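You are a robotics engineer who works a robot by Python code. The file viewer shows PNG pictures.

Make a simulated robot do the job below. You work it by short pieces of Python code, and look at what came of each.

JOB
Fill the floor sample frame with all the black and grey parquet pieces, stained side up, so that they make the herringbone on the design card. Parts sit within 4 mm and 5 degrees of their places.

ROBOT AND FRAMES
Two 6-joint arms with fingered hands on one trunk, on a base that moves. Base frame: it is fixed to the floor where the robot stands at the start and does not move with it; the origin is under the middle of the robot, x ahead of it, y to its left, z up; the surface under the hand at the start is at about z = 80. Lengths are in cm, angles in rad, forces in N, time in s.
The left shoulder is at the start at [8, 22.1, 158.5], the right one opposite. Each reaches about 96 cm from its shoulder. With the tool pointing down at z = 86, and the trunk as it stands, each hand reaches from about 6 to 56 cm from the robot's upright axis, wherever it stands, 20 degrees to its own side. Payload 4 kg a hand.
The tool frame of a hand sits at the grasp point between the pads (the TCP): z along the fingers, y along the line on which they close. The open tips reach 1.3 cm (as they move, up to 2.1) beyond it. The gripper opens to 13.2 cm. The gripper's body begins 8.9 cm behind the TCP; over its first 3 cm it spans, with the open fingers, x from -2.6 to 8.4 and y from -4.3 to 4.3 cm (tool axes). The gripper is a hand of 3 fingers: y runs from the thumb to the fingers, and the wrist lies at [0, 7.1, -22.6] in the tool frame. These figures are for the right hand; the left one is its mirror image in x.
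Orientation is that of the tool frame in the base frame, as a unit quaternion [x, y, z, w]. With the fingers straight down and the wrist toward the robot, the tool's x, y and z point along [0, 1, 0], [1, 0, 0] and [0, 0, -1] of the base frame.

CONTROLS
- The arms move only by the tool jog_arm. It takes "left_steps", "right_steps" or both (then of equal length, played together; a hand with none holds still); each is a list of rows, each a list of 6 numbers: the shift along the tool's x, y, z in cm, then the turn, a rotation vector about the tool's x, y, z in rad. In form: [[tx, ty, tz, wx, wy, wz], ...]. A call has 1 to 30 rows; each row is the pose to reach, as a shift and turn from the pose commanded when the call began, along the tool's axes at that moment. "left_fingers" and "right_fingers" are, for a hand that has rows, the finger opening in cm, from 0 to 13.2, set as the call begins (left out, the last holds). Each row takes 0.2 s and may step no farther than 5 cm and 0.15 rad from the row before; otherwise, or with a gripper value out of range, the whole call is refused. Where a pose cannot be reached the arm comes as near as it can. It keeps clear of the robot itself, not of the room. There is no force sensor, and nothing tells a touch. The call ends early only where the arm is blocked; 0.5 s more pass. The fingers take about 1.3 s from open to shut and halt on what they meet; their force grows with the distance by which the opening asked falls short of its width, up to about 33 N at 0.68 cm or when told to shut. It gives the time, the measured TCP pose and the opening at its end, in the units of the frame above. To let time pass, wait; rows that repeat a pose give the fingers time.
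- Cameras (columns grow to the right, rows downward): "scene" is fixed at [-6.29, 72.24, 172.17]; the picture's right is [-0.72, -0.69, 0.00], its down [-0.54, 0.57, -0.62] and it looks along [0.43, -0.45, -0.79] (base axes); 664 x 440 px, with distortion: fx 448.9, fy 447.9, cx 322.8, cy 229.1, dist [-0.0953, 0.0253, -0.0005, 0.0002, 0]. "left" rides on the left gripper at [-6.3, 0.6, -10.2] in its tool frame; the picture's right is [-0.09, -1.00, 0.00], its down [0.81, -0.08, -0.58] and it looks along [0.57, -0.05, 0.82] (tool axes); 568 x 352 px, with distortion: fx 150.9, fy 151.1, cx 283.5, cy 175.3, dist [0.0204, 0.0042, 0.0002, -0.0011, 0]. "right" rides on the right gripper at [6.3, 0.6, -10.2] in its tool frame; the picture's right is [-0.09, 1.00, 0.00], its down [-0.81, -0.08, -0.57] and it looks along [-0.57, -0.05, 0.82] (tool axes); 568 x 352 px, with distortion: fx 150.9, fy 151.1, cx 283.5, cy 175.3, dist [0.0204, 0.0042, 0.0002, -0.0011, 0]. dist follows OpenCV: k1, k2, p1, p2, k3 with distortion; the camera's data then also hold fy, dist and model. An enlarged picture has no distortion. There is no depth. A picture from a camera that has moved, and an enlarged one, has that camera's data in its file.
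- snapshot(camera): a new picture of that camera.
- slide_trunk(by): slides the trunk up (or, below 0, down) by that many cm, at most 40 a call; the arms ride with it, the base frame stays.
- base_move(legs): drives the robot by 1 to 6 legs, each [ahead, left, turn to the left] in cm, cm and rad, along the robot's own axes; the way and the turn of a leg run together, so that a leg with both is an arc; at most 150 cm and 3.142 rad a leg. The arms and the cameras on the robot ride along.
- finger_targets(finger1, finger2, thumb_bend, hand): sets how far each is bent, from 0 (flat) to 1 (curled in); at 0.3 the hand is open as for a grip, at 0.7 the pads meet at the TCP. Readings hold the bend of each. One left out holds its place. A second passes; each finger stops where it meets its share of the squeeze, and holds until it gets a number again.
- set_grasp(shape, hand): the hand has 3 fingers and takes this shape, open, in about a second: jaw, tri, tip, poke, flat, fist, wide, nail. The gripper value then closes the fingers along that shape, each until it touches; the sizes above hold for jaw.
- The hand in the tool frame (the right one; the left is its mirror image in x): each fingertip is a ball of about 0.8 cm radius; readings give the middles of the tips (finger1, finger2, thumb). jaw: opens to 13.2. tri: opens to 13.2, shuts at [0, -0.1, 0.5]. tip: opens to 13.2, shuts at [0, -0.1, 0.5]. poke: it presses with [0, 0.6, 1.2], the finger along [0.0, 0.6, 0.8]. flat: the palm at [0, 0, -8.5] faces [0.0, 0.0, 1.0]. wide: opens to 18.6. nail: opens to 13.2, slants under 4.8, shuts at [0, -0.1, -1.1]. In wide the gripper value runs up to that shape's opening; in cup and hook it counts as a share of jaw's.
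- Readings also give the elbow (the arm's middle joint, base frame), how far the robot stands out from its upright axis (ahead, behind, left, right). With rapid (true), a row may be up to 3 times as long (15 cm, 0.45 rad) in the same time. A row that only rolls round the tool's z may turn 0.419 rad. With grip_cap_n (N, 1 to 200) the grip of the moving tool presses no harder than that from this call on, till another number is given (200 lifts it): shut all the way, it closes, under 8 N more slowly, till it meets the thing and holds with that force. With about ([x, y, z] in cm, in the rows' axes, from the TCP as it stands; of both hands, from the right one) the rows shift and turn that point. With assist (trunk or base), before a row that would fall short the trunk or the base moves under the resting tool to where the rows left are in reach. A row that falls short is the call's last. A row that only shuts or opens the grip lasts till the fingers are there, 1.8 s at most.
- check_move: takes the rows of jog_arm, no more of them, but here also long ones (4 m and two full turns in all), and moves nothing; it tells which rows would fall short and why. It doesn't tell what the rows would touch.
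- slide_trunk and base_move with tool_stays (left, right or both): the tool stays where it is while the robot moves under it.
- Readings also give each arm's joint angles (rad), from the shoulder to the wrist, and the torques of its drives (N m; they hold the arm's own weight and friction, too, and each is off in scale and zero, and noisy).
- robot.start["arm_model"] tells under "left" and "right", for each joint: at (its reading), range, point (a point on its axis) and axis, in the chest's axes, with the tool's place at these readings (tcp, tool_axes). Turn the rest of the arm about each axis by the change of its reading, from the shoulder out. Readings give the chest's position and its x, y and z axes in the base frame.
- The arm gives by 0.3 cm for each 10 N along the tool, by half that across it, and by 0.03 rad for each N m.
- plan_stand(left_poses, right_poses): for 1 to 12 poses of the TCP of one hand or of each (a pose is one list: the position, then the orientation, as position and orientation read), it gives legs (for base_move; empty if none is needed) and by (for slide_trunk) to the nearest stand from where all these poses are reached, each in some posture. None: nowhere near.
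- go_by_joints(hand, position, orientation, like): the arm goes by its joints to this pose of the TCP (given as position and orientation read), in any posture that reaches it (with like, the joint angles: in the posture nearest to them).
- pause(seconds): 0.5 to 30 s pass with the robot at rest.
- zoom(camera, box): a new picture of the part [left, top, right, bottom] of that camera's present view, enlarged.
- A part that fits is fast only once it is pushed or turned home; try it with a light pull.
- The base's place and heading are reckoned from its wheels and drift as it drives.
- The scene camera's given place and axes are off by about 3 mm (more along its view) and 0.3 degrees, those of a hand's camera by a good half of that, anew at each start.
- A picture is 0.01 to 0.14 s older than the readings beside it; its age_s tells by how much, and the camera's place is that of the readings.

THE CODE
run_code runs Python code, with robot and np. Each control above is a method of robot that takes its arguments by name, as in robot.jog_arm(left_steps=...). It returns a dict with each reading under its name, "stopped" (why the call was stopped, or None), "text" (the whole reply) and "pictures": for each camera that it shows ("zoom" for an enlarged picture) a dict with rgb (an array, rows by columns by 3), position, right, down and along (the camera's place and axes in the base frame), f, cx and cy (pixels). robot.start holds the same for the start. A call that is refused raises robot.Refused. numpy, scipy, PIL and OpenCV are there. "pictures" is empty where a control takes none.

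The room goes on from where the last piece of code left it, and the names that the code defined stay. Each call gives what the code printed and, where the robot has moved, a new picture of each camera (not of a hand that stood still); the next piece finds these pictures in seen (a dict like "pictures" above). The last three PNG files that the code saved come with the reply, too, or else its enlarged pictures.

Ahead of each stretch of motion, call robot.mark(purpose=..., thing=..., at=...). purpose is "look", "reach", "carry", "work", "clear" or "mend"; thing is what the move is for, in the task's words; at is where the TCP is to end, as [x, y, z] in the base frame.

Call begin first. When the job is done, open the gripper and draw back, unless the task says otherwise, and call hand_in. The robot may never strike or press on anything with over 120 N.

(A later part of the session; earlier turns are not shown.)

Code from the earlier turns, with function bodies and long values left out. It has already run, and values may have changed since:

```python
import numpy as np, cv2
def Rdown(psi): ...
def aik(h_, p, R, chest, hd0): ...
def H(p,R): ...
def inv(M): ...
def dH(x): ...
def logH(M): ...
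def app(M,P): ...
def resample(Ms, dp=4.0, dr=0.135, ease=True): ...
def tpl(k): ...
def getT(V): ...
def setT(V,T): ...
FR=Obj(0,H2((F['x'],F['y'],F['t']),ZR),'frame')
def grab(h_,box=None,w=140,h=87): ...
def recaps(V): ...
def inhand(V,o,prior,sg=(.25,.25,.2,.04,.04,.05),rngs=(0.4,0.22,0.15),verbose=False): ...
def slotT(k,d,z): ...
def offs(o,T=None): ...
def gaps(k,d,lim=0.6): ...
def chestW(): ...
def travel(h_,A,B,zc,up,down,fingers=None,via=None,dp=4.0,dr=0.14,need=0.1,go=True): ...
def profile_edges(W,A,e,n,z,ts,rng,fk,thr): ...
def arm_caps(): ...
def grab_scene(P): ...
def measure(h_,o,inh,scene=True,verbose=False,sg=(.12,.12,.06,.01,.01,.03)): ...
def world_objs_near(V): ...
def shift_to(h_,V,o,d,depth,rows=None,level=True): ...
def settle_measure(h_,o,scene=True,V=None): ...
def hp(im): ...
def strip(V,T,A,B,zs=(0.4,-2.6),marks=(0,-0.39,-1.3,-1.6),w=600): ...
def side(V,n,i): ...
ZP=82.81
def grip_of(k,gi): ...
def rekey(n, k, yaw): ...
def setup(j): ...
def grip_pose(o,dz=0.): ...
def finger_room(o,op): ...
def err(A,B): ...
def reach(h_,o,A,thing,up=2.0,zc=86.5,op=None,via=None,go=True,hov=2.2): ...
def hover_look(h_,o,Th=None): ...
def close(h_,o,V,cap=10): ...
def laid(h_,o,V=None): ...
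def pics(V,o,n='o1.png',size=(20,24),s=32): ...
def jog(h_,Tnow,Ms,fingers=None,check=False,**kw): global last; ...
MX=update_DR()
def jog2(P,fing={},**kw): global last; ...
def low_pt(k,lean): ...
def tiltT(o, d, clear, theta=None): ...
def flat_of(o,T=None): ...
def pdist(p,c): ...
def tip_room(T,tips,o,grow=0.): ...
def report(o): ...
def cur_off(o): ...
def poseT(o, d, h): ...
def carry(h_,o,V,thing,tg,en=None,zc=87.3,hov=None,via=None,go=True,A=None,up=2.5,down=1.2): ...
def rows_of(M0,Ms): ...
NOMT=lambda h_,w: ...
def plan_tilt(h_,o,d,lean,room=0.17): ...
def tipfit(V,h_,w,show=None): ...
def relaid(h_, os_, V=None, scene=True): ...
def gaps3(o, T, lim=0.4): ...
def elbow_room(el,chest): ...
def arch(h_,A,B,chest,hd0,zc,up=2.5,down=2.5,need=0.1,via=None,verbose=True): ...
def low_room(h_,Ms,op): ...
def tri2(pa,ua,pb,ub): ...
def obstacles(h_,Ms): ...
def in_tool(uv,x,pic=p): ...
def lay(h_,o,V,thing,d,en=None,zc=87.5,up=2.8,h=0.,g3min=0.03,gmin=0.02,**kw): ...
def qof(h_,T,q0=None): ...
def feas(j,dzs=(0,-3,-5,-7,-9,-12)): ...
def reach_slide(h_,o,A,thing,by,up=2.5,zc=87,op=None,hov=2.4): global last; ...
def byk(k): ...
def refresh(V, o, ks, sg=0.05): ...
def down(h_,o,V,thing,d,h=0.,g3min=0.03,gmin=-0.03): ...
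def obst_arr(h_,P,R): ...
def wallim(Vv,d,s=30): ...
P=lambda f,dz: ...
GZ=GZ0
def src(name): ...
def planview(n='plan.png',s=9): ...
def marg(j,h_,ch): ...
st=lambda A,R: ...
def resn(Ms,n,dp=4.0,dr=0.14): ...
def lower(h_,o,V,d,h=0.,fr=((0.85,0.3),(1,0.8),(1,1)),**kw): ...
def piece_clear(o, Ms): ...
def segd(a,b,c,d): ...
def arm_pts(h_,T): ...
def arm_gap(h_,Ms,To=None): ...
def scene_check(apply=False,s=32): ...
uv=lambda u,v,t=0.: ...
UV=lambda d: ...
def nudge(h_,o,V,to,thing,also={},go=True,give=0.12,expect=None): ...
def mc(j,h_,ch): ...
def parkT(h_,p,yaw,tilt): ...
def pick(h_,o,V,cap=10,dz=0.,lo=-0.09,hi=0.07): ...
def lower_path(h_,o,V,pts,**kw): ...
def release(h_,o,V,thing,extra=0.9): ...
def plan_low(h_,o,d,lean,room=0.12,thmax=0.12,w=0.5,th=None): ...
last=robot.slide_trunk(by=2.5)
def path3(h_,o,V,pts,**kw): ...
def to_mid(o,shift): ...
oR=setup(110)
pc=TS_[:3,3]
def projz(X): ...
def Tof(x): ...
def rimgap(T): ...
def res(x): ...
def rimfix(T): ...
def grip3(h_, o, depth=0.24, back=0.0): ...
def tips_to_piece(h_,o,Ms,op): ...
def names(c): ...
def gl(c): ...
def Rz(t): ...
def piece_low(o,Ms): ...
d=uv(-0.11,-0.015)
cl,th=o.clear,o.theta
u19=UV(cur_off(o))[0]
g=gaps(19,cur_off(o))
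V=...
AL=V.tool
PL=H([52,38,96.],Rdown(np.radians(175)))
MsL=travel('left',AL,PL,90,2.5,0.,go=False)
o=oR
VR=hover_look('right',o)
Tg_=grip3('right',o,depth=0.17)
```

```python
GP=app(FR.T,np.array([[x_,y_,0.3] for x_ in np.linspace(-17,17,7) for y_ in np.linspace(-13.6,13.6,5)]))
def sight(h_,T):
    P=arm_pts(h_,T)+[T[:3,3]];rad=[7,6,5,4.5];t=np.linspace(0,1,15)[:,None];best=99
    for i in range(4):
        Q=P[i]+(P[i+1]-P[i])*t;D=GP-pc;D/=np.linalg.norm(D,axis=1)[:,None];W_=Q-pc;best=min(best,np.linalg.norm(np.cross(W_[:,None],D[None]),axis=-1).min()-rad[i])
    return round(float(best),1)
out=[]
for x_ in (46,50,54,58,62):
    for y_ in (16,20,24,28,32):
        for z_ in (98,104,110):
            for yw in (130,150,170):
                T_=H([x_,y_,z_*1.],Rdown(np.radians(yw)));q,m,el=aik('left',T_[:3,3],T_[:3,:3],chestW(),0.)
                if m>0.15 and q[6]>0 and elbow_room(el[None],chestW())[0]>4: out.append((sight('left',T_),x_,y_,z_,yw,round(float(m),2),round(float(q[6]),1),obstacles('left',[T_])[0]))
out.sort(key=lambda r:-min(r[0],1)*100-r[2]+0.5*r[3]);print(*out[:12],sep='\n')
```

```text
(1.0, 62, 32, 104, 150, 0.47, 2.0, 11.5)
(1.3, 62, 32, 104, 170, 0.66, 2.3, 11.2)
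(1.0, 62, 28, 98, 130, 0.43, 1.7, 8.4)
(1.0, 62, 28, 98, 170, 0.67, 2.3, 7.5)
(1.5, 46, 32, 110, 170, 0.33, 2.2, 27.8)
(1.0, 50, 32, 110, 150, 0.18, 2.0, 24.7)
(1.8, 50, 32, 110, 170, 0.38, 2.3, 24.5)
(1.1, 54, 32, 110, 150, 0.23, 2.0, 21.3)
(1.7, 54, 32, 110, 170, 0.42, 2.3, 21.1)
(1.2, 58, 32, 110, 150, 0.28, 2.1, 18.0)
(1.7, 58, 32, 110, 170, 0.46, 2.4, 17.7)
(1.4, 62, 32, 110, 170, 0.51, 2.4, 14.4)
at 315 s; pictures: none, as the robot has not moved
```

```python
PL=H([50,32,108.],Rdown(np.radians(170)));print(sight('left',PL))
MsL=travel('left',AL,PL,90,2.5,0.,go=False);n_=len(resample(MsL,4,.14));RL=resn(MsL,n_)
M_=np.array(MsL);el=aik('left',M_[:,:3,3],M_[:,:3,:3],chestW(),0.)[2];er=elbow_room(el,chestW()).min();print(er)
A=VR.tool;dd=logH(inv(A)@Tg_);RR=[A]*(n_-4)+[A@dH(dd*np.array([a,a,s,a,a,a])) for a,s in ((0.4,0.15),(0.8,0.5),(1,0.85),(1,1))]
assert er>1.5
robot.mark(purpose='reach',thing='short grey piece',at=Tg_[:3,3].tolist())
jog2({'left':(AL,RL),'right':(A,RR)})
V=hover_look('right',o,Tg_);print('tips',app(inv(o.T)@V.tool,np.array(NOMT('right',4.42)))[:,2].round(2));pics(V,o)
```

```text
1.2
left turn 43 deg, tilt 0.00, margins 0.33 0.28 0.43, q7 2.67>2.23, elbow z>121 via [62.  8.] 0
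lowest 2.2 elbow room 4.7 rows 15 card, wall (13.5, 27.1) other hand 15.5 {}
[]
4.716163618907483
locate right n 156 med 0.002 sd [0.0216 0.0254 0.0261 0.0023 0.0015 0.001 ] world-read [0.095 0.125 0.043] [-0.0001 -0.0004  0.0024]
  hover err [ 0.074 -0.01  -0.029  0.004  0.002  0.002]
  piece refit [-0.001  0.001  0.   ] 94 0.002
tips [-0.2  -0.21 -0.19]
at 319 s; pictures: scene, right, left, o1.png
```

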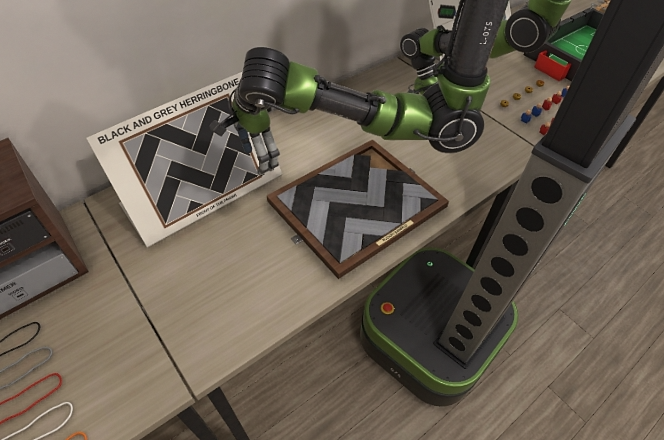

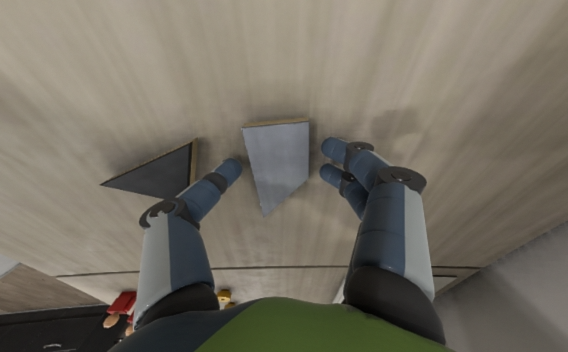

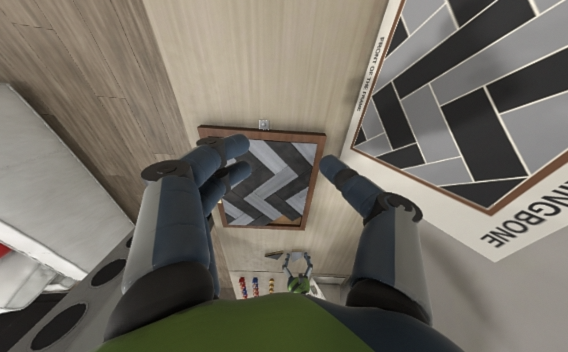

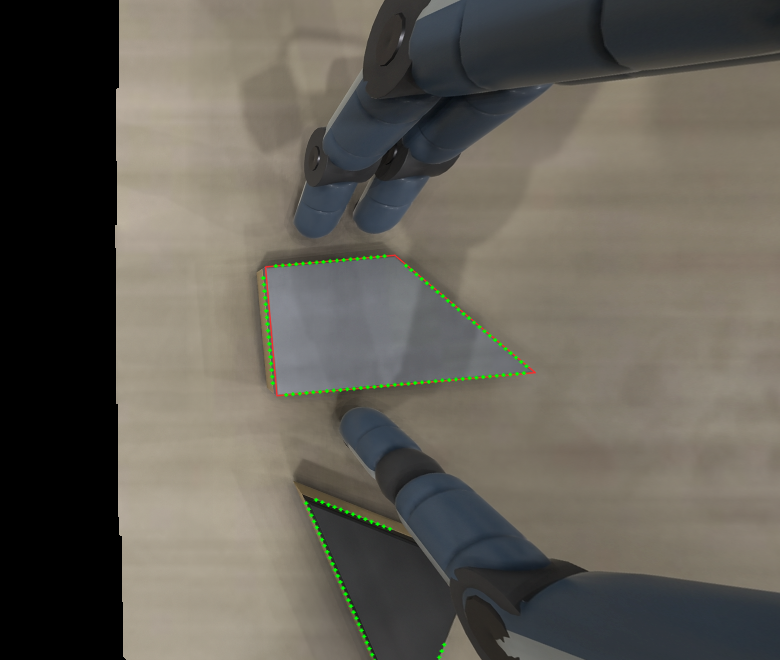

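```python
Sv0=scene_check()
V=close('right',o,V,10)
for d in ([0,0.0,0],uv(-0.11,0.0),uv(-0.13,0.01),[0.3,0.0,0]): print(np.round(d,2),UV(d),gaps(20,d))
d=uv(-0.12,0.01);plan_low('right',o,d,[1,1],room=0.05)
o.theta=0.001;o.clear=1.25
Th=poseT(o,[0.35,0.0,0],0.75)@inv(o.inh);Ms=travel('right',V.tool,Th,87.5,3.0,1.0,go=False);print(arm_gap('right',Ms[::6]),piece_low(o,Ms)[::3])
```

```text
1 [-0.011  0.007  0.011] -> [-0.011  0.011  0.009] sd [0.018 0.099 0.005]
2 [ 0.031 -0.061 -0.008] -> [ 0.031 -0.061 -0.008] sd [0.1  0.1  0.01]
3 [-0.005  0.016 -0.004] -> [-0.005  0.016 -0.004] sd [0.1  0.1  0.01]
4 [-0.043  0.11  -0.001] -> [-0.043  0.11  -0.001] sd [0.1  0.1  0.01]
5 [-0.06   0.119 -0.002] -> [-0.06   0.119 -0.002] sd [0.1  0.1  0.01]
6 [ 0.082 -0.047 -0.001] -> [ 0.082 -0.046 -0.001] sd [0.059 0.081 0.006]
7 [-0.069  0.042 -0.004] -> [-0.069  0.042 -0.004] sd [0.1  0.1  0.01]
8 [-0.088  0.014 -0.008] -> [-0.088  0.014 -0.008] sd [0.1  0.1  0.01]
9 [-0.    -0.1   -0.003] -> [-0.    -0.1   -0.003] sd [0.1  0.1  0.01]
10 [-0.015 -0.14   0.   ] -> [-0.015 -0.116 -0.001] sd [0.026 0.099 0.005]
11 [-0.02  -0.035 -0.005] -> [-0.02  -0.016 -0.001] sd [0.018 0.099 0.005]
12 [-0.086 -0.054  0.002] -> [-0.086 -0.024  0.001] sd [0.021 0.099 0.005]
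13 [ 0.    -0.05   0.004] -> [ 0.016 -0.02   0.005] sd [0.028 0.019 0.006]
14 [-0.005  0.    -0.003] -> [ 0.003  0.008 -0.004] sd [0.082 0.059 0.007]
15 [-0.089  0.011 -0.005] -> [-0.089  0.011 -0.005] sd [0.1  0.1  0.01]
16 [-0.069  0.03  -0.002] -> [-0.069  0.03  -0.002] sd [0.1  0.1  0.01]
17 [-0.081 -0.021  0.002] -> [-0.081 -0.021  0.002] sd [0.1  0.1  0.01]
18 [-0.098  0.021 -0.006] -> [-0.115  0.021  0.   ] sd [0.099 0.022 0.005]
19 [-0.052 -0.024 -0.004] -> [-0.06  -0.005 -0.005] sd [0.034 0.011 0.005]
locate right n 65 med 0.001 sd [0.0349 0.0418 0.0584 0.0029 0.0026 0.002 ] world-read [0.063 0.116 0.028] [-0.     -0.0004  0.0031]
  grip 4.46 hand moved [-0.052  0.011 -0.036  0.     0.     0.001]
piece R9 n 75 med 0.002 sd [0.0083 0.0118 0.0186 0.0031 0.0038 0.002 ] moved [ 0.011 -0.012  0.007  0.001  0.001  0.001] top z 81.579 tips z [-0.23 -0.25 -0.17]
[0. 0. 0.] [0. 0. 0.] {'r': 0.078, 13: 0.055, 19: 0.119, 14: 0.076}
[-0.08 -0.08  0.  ] [-0.11  0.    0.  ] {'r': 0.156, 13: 0.054, 19: 0.009, 14: -0.034}
[-0.08 -0.1   0.  ] [-0.13  0.01  0.  ] {'r': 0.163, 13: 0.064, 19: -0.011, 14: -0.054}
[0.3 0.  0. ] [0.212 0.212 0.   ] {'r': -0.222, 13: 0.268, 19: 0.331, 14: 0.289}
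theta 0.061 low edge 0.92 high edge 1.21 (rim 1.07, tops 1.40) tip room [0.91 0.08 0.05] [0.59 0.06 0.08] q [-0.65  0.01  0.    1.23  0.76 -1.32  1.36] margin 0.69 3D {'r': 0.151, 13: 0.064, 19: 0.009, 14: -0.034} flat {'r': 0.156, 13: 0.064, 19: -0.001, 14: -0.044}
right turn -50 deg, tilt 0.10, margins 0.15 0.03 0.68, q7 0.09>1.43, elbow z>121 via [ 49. -14.] 0
lowest 1.6 elbow room 12.6 rows 10 card, wall (20.7, 16.4) other hand 34.1 {}
[]
[44. 44. 44. 43. 42. 41. 39. 38. 37. 36. 35.] [0.  3.4 3.9 4.2 4.5 4.7 4.9 5.  5.1 4.8 3.8 3.5 3.2 3.  2.8 2.7 2.5 2.3 2.2 2.  1.7]
at 321 s; pictures: scene, right, sc.png
```

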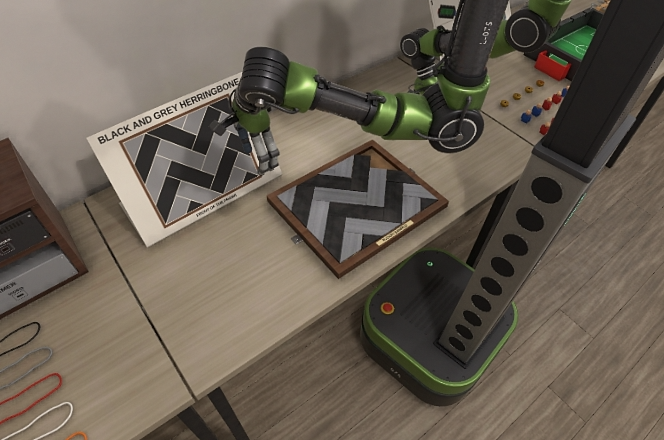

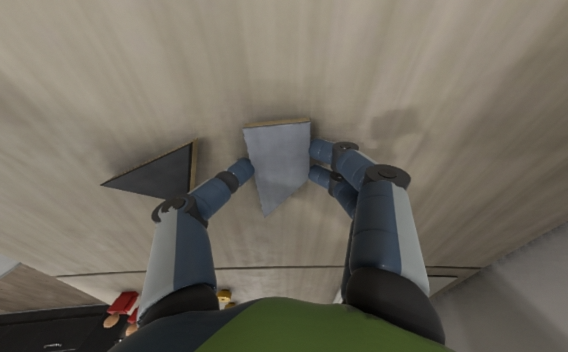

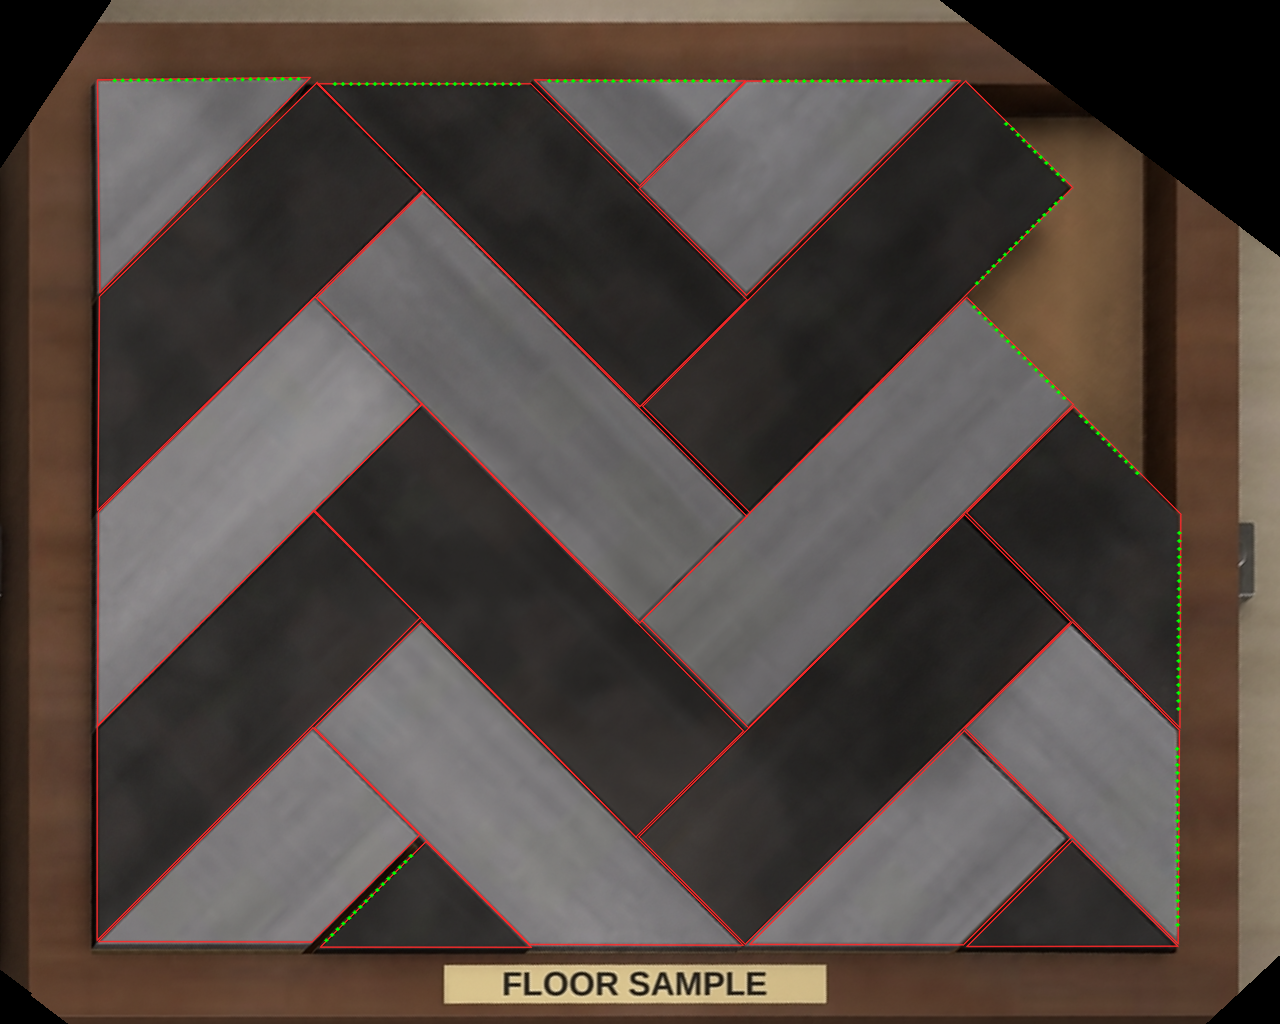

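```python
V=carry('right',o,V,'short grey piece',d,en=[0.35,0.0,0],zc=87.3,up=2.4,hov=0.75,down=1.0);pics(V,o);print(last['right_grip_width'],app(inv(o.inh),np.array(NOMT('right',4.4)))[:,2].round(2))
```

```text
entry [0.35 0.   0.  ] {'r': -0.272, 13: 0.303, 19: 0.366, 14: 0.325} target {'r': 0.156, 13: 0.064, 19: -0.001, 14: -0.044}
right turn -50 deg, tilt 0.10, margins 0.15 0.05 0.68, q7 0.09>1.43, elbow z>121 via [ 49. -14.] 0
lowest 1.0 elbow room 12.7 rows 10 card, wall (20.7, 16.4) other hand 34.1 {}
locate right n 180 med 0.004 sd [0.0206 0.0202 0.0198 0.0011 0.0012 0.0007] world-read [-0.029  0.04   0.137] [-0.0009 -0.001   0.004 ]
  piece: hand-only [ 0.281 -0.032 -0.004] scene pts 53 edges [('r', 0, 19, 0.002), ('r', 2, 6, 0.002), ('r', 3, 17, -0.003), ('s', 0, 24, 0.001), ('s', 1, 20, -0.0), ('s', 3, 17, 0.002)] slip [ 0.003  0.024  0.     0.001  0.003 -0.001] grip 4.41
  flat offset [ 0.272 -0.027 -0.004] corners over floor [2.09 2.11 2.1  2.1 ] gaps {'r': -0.199, 13: 0.258, 19: 0.288, 14: 0.261}
  tip room [1.63 1.32 0.96]
  hover err [-0.036  0.091  0.097 -0.005  0.002 -0.003]
4.41 [-0.25 -0.25 -0.24]
at 323 s; pictures: scene, right, o1.png
```

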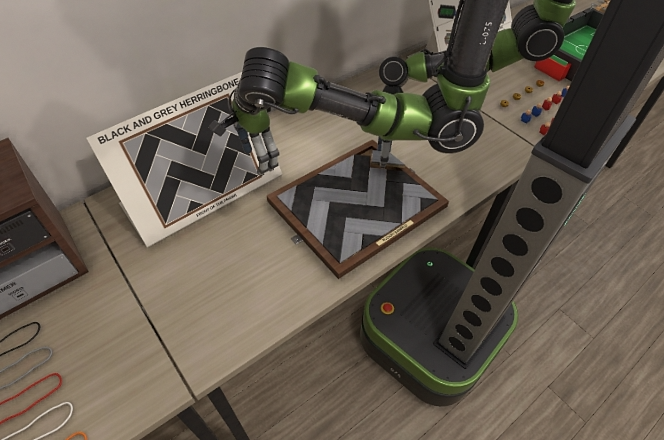

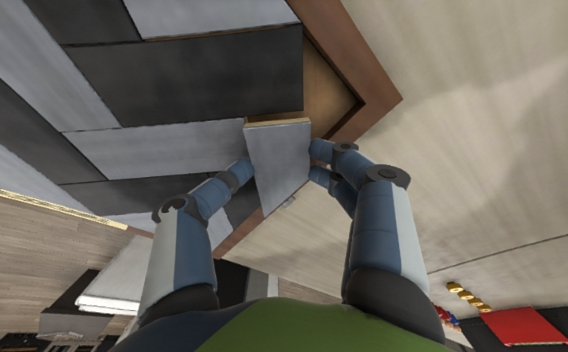

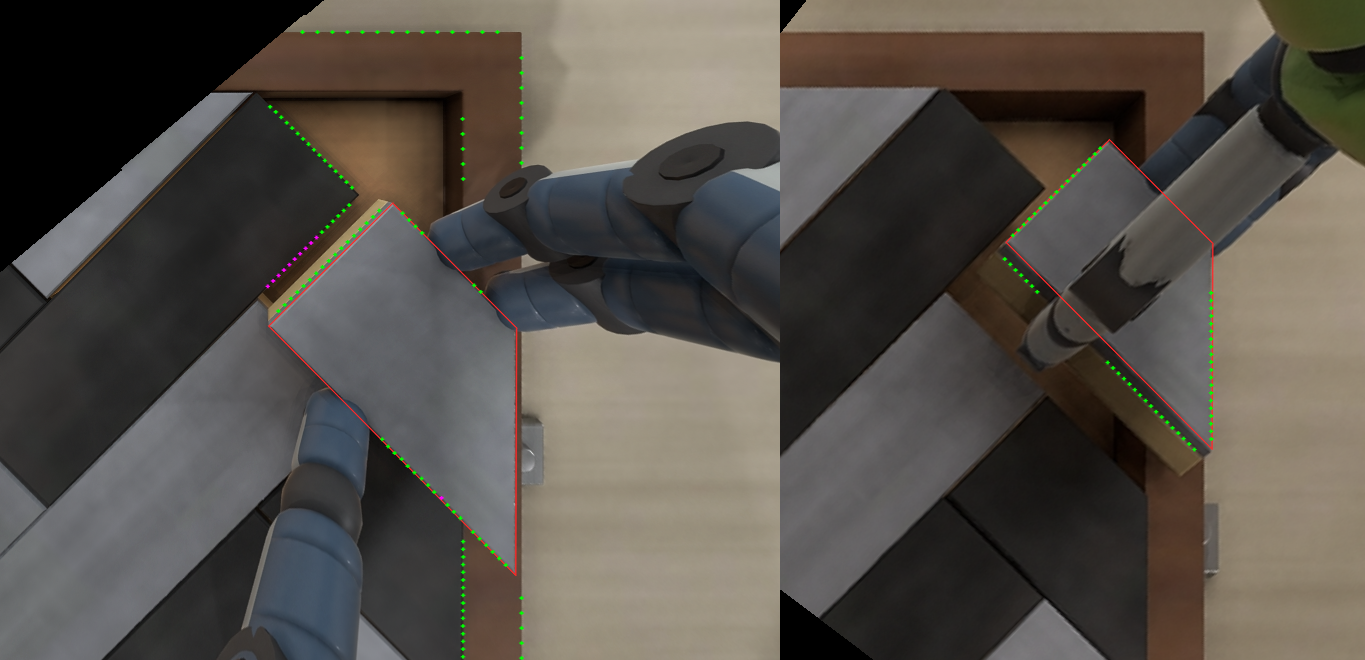

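```python
d=uv(-0.13,0.015);plan_low('right',o,d,[1,1],room=0.06);cl,th=o.clear,o.theta
V=path3('right',o,V,[([0.25,-0.02,0],1.58,0),([0.2,-0.02,0],1.24,0),(d+[0.02,0.0,0],1.23,0),(d,(1.23+cl)/2,th/2),(d,cl+0.03,th)])
u20=UV(cur_off(o))[0]
for k_ in (14,19):
    q_=byk(k_);w_=UV(offs(q_));q_.T=slotT(k_,uv(min(w_[0],u20+0.055),w_[1],w_[2]),ZP)
g=gaps(20,cur_off(o));print(g);pics(V,o)
```

```text
theta 0.071 low edge 0.89 high edge 1.22 (rim 1.07, tops 1.40) tip room [0.91 0.06 0.07] [0.58 0.03 0.1 ] q [-0.64  0.01  0.    1.23  0.77 -1.33  1.35] margin 0.68 3D {'r': 0.154, 13: 0.069, 19: 0.002, 14: -0.04} flat {'r': 0.159, 13: 0.069, 19: -0.011, 14: -0.054}
planned tip room [np.float64(0.38), np.float64(0.04), np.float64(0.03), np.float64(0.05), np.float64(0.09)]
locate right n 169 med 0.002 sd [0.0194 0.0181 0.0189 0.0009 0.0011 0.0007] world-read [-0.122  0.036  0.105] [-0.0019  0.001   0.0042]
  piece: hand-only [-0.032  0.012  0.005] scene pts 69 edges [('r', 0, 18, 0.003), ('r', 1, 24, 0.002), ('r', 2, 4, 0.004), ('r', 3, 17, 0.007), ('s', 0, 26, 0.001), ('s', 1, 23, -0.001), ('s', 2, 3, 0.015), ('s', 3, 17, -0.007)] slip [ 0.003 -0.013 -0.005 -0.004 -0.002 -0.001] grip 4.41
  flat offset [-0.092 -0.076  0.004] corners over floor [1.23 1.21 0.9  0.9 ] gaps {'r': 0.148, 13: 0.051, 19: 0.004, 14: -0.057}
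  tip room [0.94 0.02 0.13]
  err [ 0.036  0.01  -0.019  0.002 -0.007  0.005] torq [-0.01, 9.02, 0.76, 6.36, 0.33, 0.1, -0.2] 3D {'r': 0.156, 13: 0.051, 19: 0.018, 14: -0.043} uv [-0.119 -0.011  0.004]
{'r': 0.148, 13: 0.051, 19: 0.015, 14: 0.003}
at 325 s; pictures: scene, right, o1.png
```

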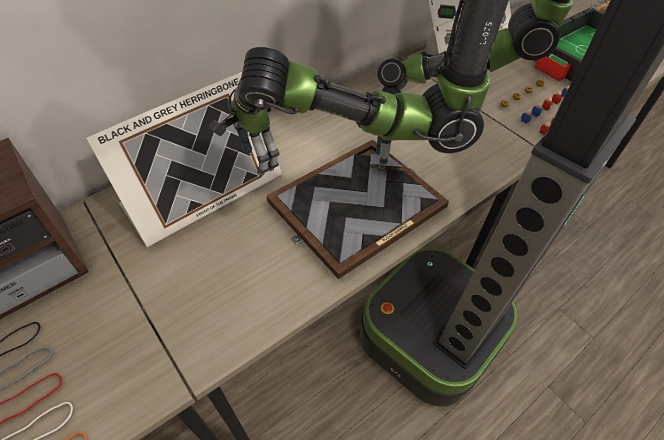

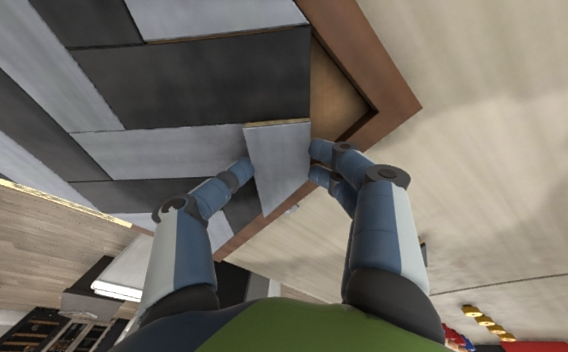

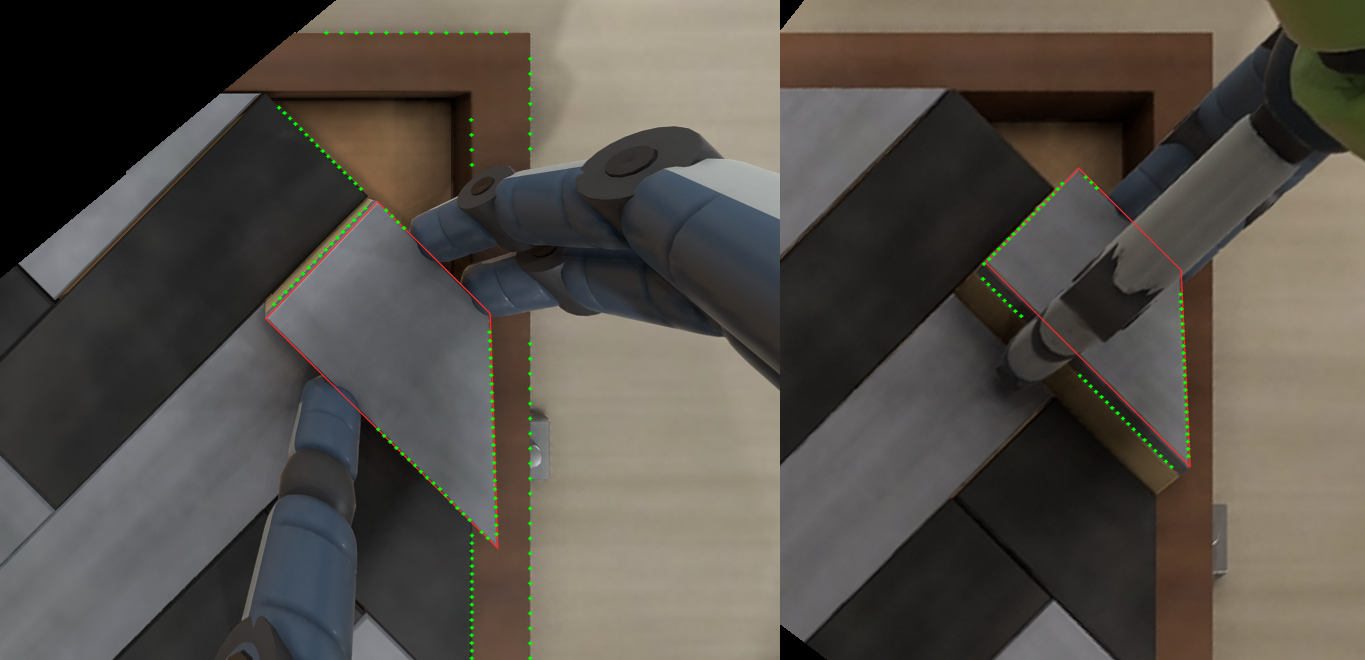

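```python
V=release('right',o,V,'short grey piece');pics(V,o)
```

```text
locate right n 168 med 0.002 sd [0.0197 0.0183 0.0188 0.0009 0.0011 0.0007] world-read [-0.124  0.032  0.099] [-0.001   0.0001  0.0047]
  free fit: top [0.   0.02 0.04 0.03] sd z [0.032 0.02  0.008]
  laid R9 20 sd [0.023 0.008 0.003] edges [('r', 1, 24, -0.003), ('r', 2, 13, -0.004), ('s', 1, 22, 0.004), ('s', 2, 5, 0.016)]
  offset [ 0.025 -0.018 -0.016] gaps {'r': 0.036, 13: 0.052, 19: 0.06, 14: 0.139}
  shift on release [ 0.117  0.058 -0.02 ] uv [ 0.005  0.03  -0.016]
at 326 s; pictures: scene, right, o1.png
```

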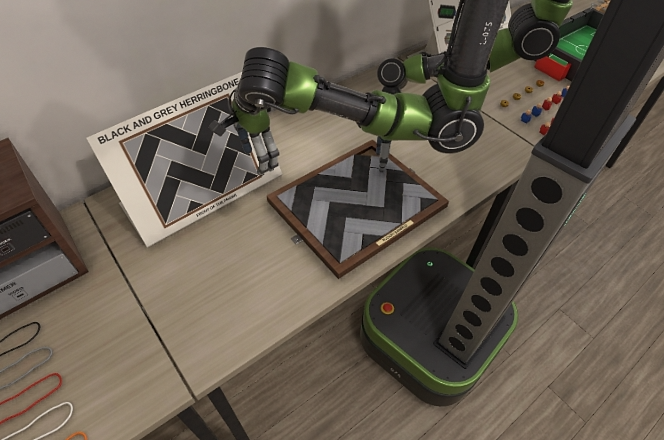

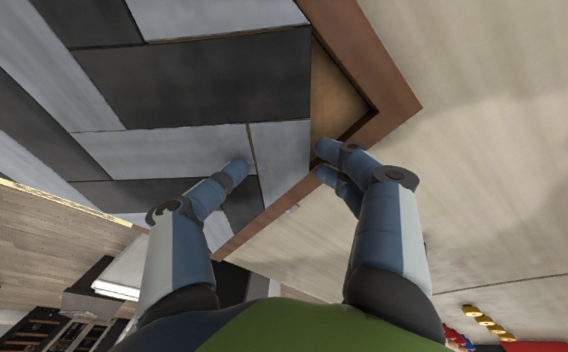

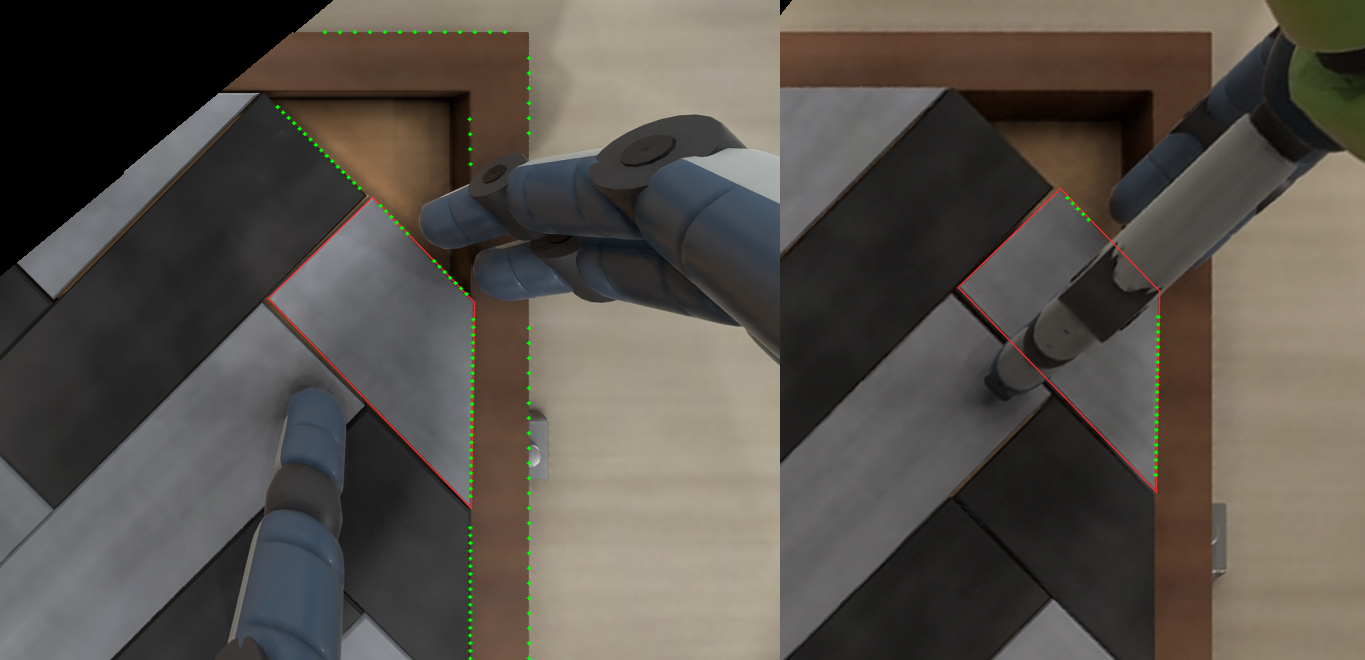

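```python
o=setup(126);print(o.g,tpl(21).round(2),finger_room(o,o.g[2]+1.8))
Tg_=grip3('right',o,depth=0.2);Th=grip3('right',o,depth=0.2,back=2.2);print(app(inv(o.T)@Tg_,np.array(NOMT('right',o.g[2]-0.3))).round(2),Tg_[2,3]-GZ)
Ms=travel('right',V.tool,Th,86.8,2.3,0.7,fingers=o.g[2]+1.8,go=False)
```

```text
(array([0.25226358, 0.25226358]), np.float64(0.7853981633974483), np.float64(3.833103886075336)) [[-4.43  2.22]
 [ 2.22 -4.43]
 [ 2.22  2.22]] 9.0
[[ 1.23  2.92 -0.2 ]
 [ 2.92  1.23 -0.2 ]
 [-1.63 -1.63 -0.2 ]] -0.07896413460984775
right turn -22 deg, tilt 0.00, margins 0.68 0.39 0.43, q7 1.35>0.98, elbow z>121 via [ 43. -21.] 0
lowest 1.7 elbow room 2.8 rows 9 card, wall (23.1, 26.3) other hand 34.3 {}
[]
at 326 s; pictures: scene
```

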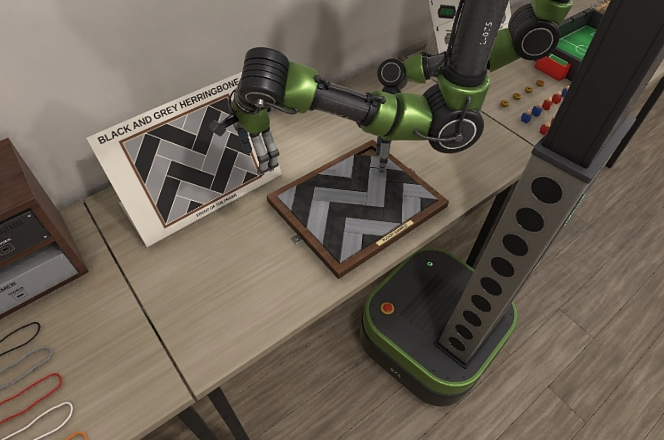

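```python
Tg_=grip3('right',o,depth=0.18);Th=grip3('right',o,depth=0.18,back=2.2)
robot.mark(purpose='reach',thing='large black triangle',at=Tg_[:3,3].tolist())
travel('right',V.tool,Th,86.8,2.3,0.7,fingers=o.g[2]+1.8)
V=hover_look('right',o,Th);Tg_=grip3('right',o,depth=0.18);A=V.tool;dd=logH(inv(A)@Tg_)
jog('right',A,[A@dH(dd*np.array([a,a,s,a,a,a])) for a,s in ((0.7,0.35),(1,0.8),(1,1))],check=True)
V=hover_look('right',o,Tg_);print('tips',app(inv(o.T)@V.tool,np.array(NOMT('right',o.g[2]-0.3))).round(2));pics(V,o)
```

```text
right turn -22 deg, tilt 0.00, margins 0.68 0.39 0.43, q7 1.35>0.98, elbow z>121 via [ 43. -21.] 0
lowest 1.7 elbow room 2.8 rows 9 card, wall (23.1, 26.3) other hand 34.3 {}
locate right n 121 med 0.003 sd [0.027  0.0215 0.0272 0.0012 0.0019 0.0009] world-read [ 0.128 -0.029  0.142] [0.0027 0.0011 0.0026]
  hover err [ 0.018  0.024 -0.121  0.009  0.005  0.   ]
  piece refit [-0.001  0.001 -0.001] 83 0.003
locate right n 98 med 0.001 sd [0.0263 0.0203 0.0304 0.0014 0.0023 0.0012] world-read [-0.005  0.105  0.162] [0.0029 0.0018 0.0035]
  hover err [-0.014 -0.052 -0.021 -0.004 -0.002 -0.005]
  piece refit [ 0.  0. -0.] 83 0.001
tips [[ 1.29  2.93 -0.19]
 [ 2.98  1.23 -0.19]
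 [-1.58 -1.6  -0.21]]
at 330 s; pictures: scene, right, o1.png
```

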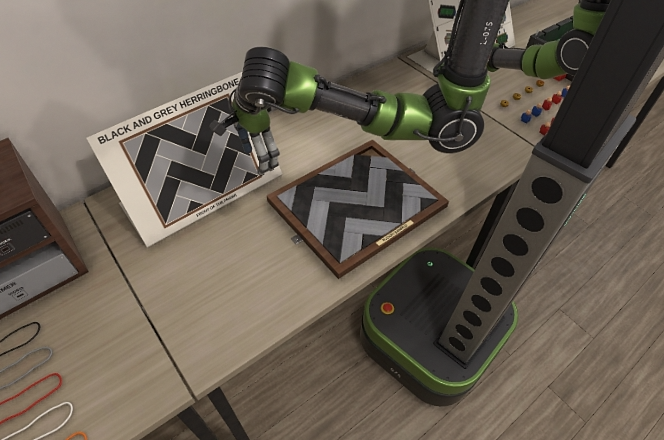

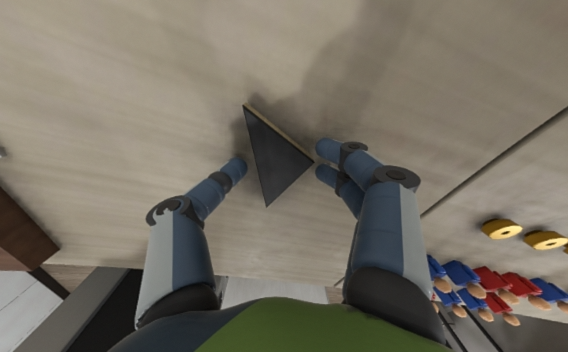

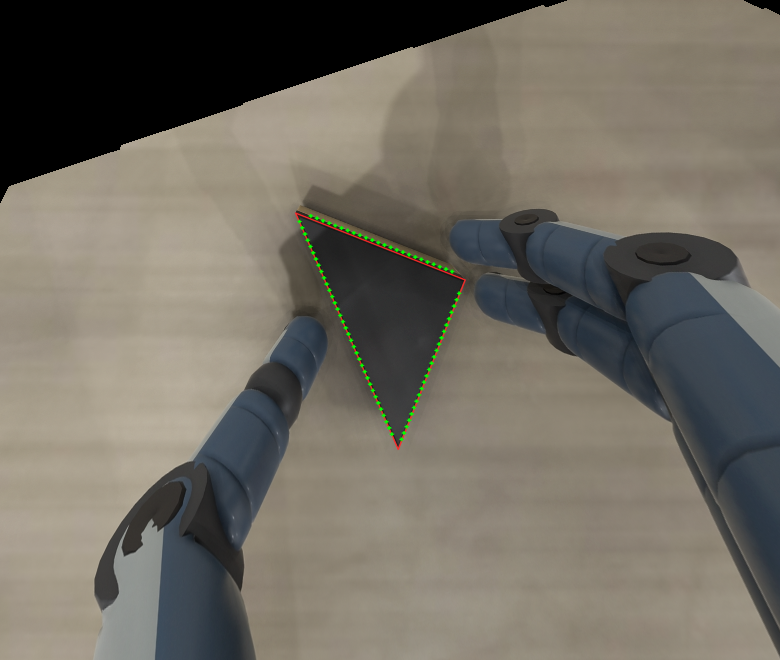

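```python
V=close('right',o,V,6);pics(V,o)
for d in ([0,0.0,0],uv(-0.11,0.0),uv(-0.14,0.0),[0.2,0.2,0]): print(np.round(d,2),UV(d),gaps(21,d))
d=uv(-0.13,0.0);plan_low('right',o,d,[1,1],room=0.05)
o.theta=0.001;o.clear=1.25
Th=poseT(o,[0.22,0.22,0],0.75)@inv(o.inh);Ms=travel('right',V.tool,Th,87.3,2.8,1.0,go=False);print(arm_gap('right',Ms[::6]),piece_low(o,Ms)[::3])
```

```text
Traceback (most recent call last):
  File "code199", line 1, in <module>
    V=close('right',o,V,6);pics(V,o)
TypeError: 'NoneType' object is not subscriptable
at 331 s; pictures: scene, right, 3498_zoom.png, 3499_zoom.png, 3500_zoom.png
```

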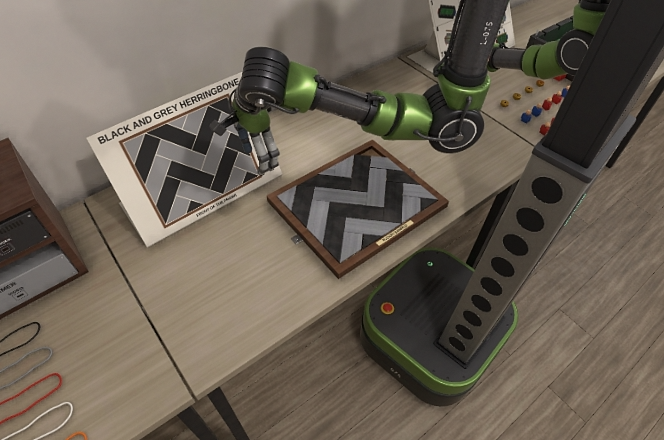

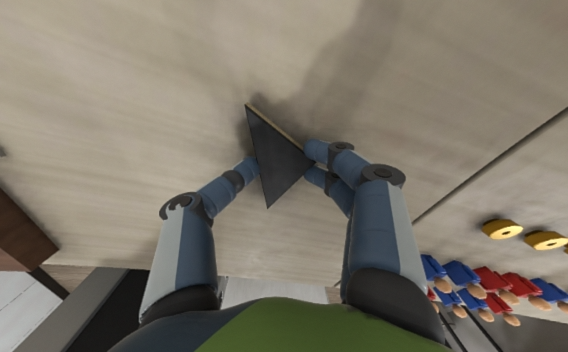

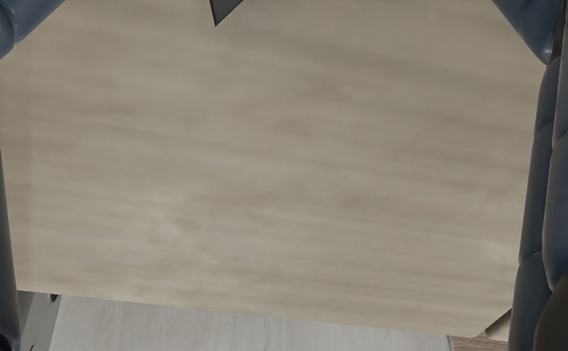

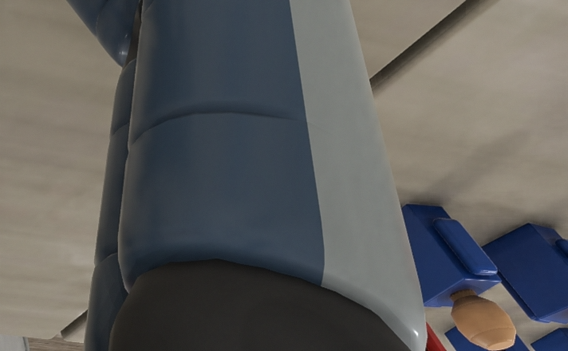

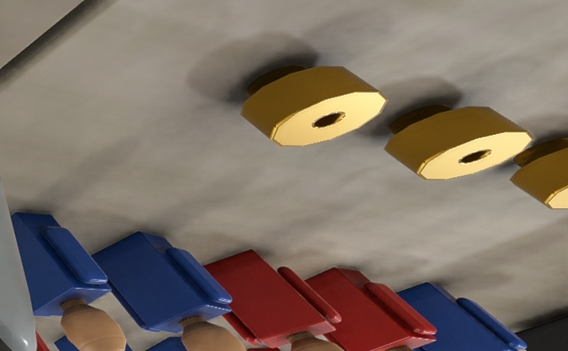

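```python
Tb=V.tool.copy();V=grab('right');setT(V,Tb@MX['right']);V.tool=Tb;V.prior=getT(V);recaps(V);o.held=True
f2=inhand(V,o,o.T.copy(),sg=(.25,.25,.03,.004,.004,.05));V.O=f2['O'];V.Sv=None;print('grip',last['right_grip_width'],np.abs(o.inh-inv(V.tool)@o.T).max());pics(V,o)
for d in ([0,0.0,0],uv(-0.11,0.0),uv(-0.14,0.0),[0.2,0.2,0]): print(np.round(d,2),UV(d),gaps(21,d))
d=uv(-0.13,0.0);plan_low('right',o,d,[1,1],room=0.05)
o.theta=0.001;o.clear=1.25
Th=poseT(o,[0.22,0.22,0],0.75)@inv(o.inh);Ms=travel('right',V.tool,Th,87.3,2.8,1.0,go=False);print(arm_gap('right',Ms[::6]),piece_low(o,Ms)[::3])
```

```text
piece R12 n 64 med 0.007 sd [0.0169 0.0102 0.0276 0.004  0.004  0.0027] moved [ 0.039 -0.118  0.036 -0.     0.002 -0.006] top z 81.608 tips z [-0.24 -0.24 -0.26]
grip 3.53 0.0
[0. 0. 0.] [0. 0. 0.] {'r': 0.078, 'b': 0.083, 13: 0.106, 12: 0.232, 20: 0.016}
[-0.08 -0.08  0.  ] [-0.11  0.    0.  ] {'r': 0.156, 'b': 0.161, 13: -0.004, 12: 0.171, 20: -0.094}
[-0.1 -0.1  0. ] [-0.14  0.    0.  ] {'r': 0.177, 'b': 0.182, 13: -0.034, 12: 0.171, 20: -0.124}
[0.2 0.2 0. ] [0.283 0.    0.   ] {'r': -0.122, 'b': -0.117, 13: 0.389, 12: 0.515, 20: 0.299}
theta 0.081 low edge 0.81 high edge 1.19 (rim 1.07, tops 1.40) tip room [0.07 0.06 0.05] [0.04 0.03 0.07] q [-0.53  0.12  0.    1.11  0.76 -1.38  1.26] margin 0.63 3D {'r': 0.158, 'b': 0.164, 13: -0.007, 12: 0.171, 20: -0.094} flat {'r': 0.17, 'b': 0.175, 13: -0.024, 12: 0.171, 20: -0.114}
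right turn 22 deg, tilt 0.00, margins 0.49 0.40 0.63, q7 0.95>1.34, elbow z>121 via [ 46. -22.] 0
lowest 1.4 elbow room 2.7 rows 10 card, wall (21.2, 21.9) other hand 35.4 {}
[]
[43. 43. 44. 44. 44. 43. 42. 40. 39. 38. 38.] [0.  3.3 3.8 4.2 4.5 4.8 5.1 5.3 5.4 5.5 5.5 4.9 3.6 3.1 2.7 2.6 2.4 2.3 2.1 2.  1.7]
at 331 s; pictures: scene, o1.png
```

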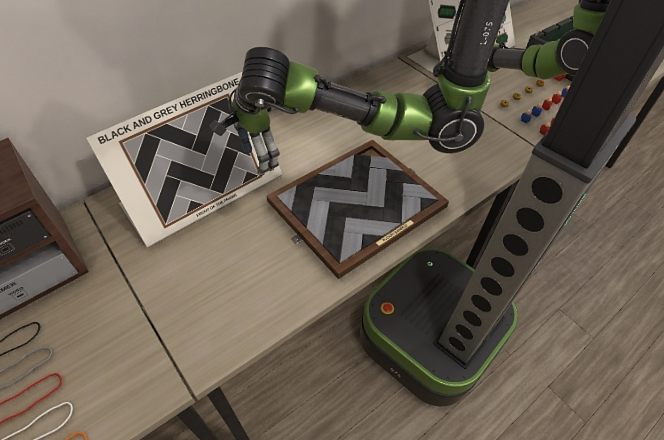

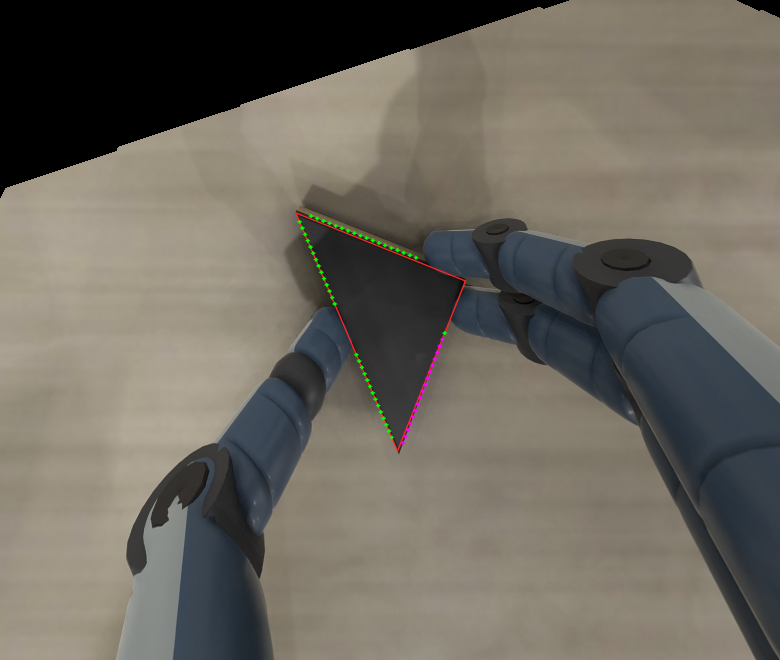

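```python
V=carry('right',o,V,'large black triangle',d,en=[0.22,0.22,0],zc=87.0,up=2.6,hov=0.8,down=1.0);pics(V,o);print(last['right_grip_width'],app(inv(o.inh),np.array(NOMT('right',3.55)))[:,2].round(2))
```

```text
entry [0.22 0.22 0.  ] {'r': -0.142, 'b': -0.137, 13: 0.417, 12: 0.543, 20: 0.328} target {'r': 0.17, 'b': 0.175, 13: -0.024, 12: 0.171, 20: -0.114}
right turn 22 deg, tilt 0.00, margins 0.49 0.41 0.63, q7 0.95>1.34, elbow z>121 via [ 46. -22.] 0
lowest 1.2 elbow room 2.8 rows 10 card, wall (21.2, 21.9) other hand 35.4 {}
locate right n 125 med 0.002 sd [0.1319 0.047  0.063  0.0013 0.0019 0.0015] world-read [-0.112  0.155  0.113] [0.0019 0.0015 0.0055]
  piece: hand-only [0.149 0.098 0.004] scene pts 12 edges [('r', 0, 14, 0.004), ('r', 1, 18, 0.002), ('r', 2, 17, 0.002), ('s', 0, 12, -0.0)] slip [-0.029  0.023  0.046 -0.01  -0.006  0.004] grip 3.43
  flat offset [0.164 0.121 0.005] corners over floor [2.03 2.17 2.08] gaps {'r': -0.107, 'b': -0.049, 13: 0.303, 12: 0.409, 20: 0.218}
  tip room [1.26 1.27 0.81]
  hover err [-0.097  0.055 -0.006 -0.002  0.002  0.001]
3.43 [-0.25 -0.28 -0.3 ]
at 334 s; pictures: scene, right, o1.png
```

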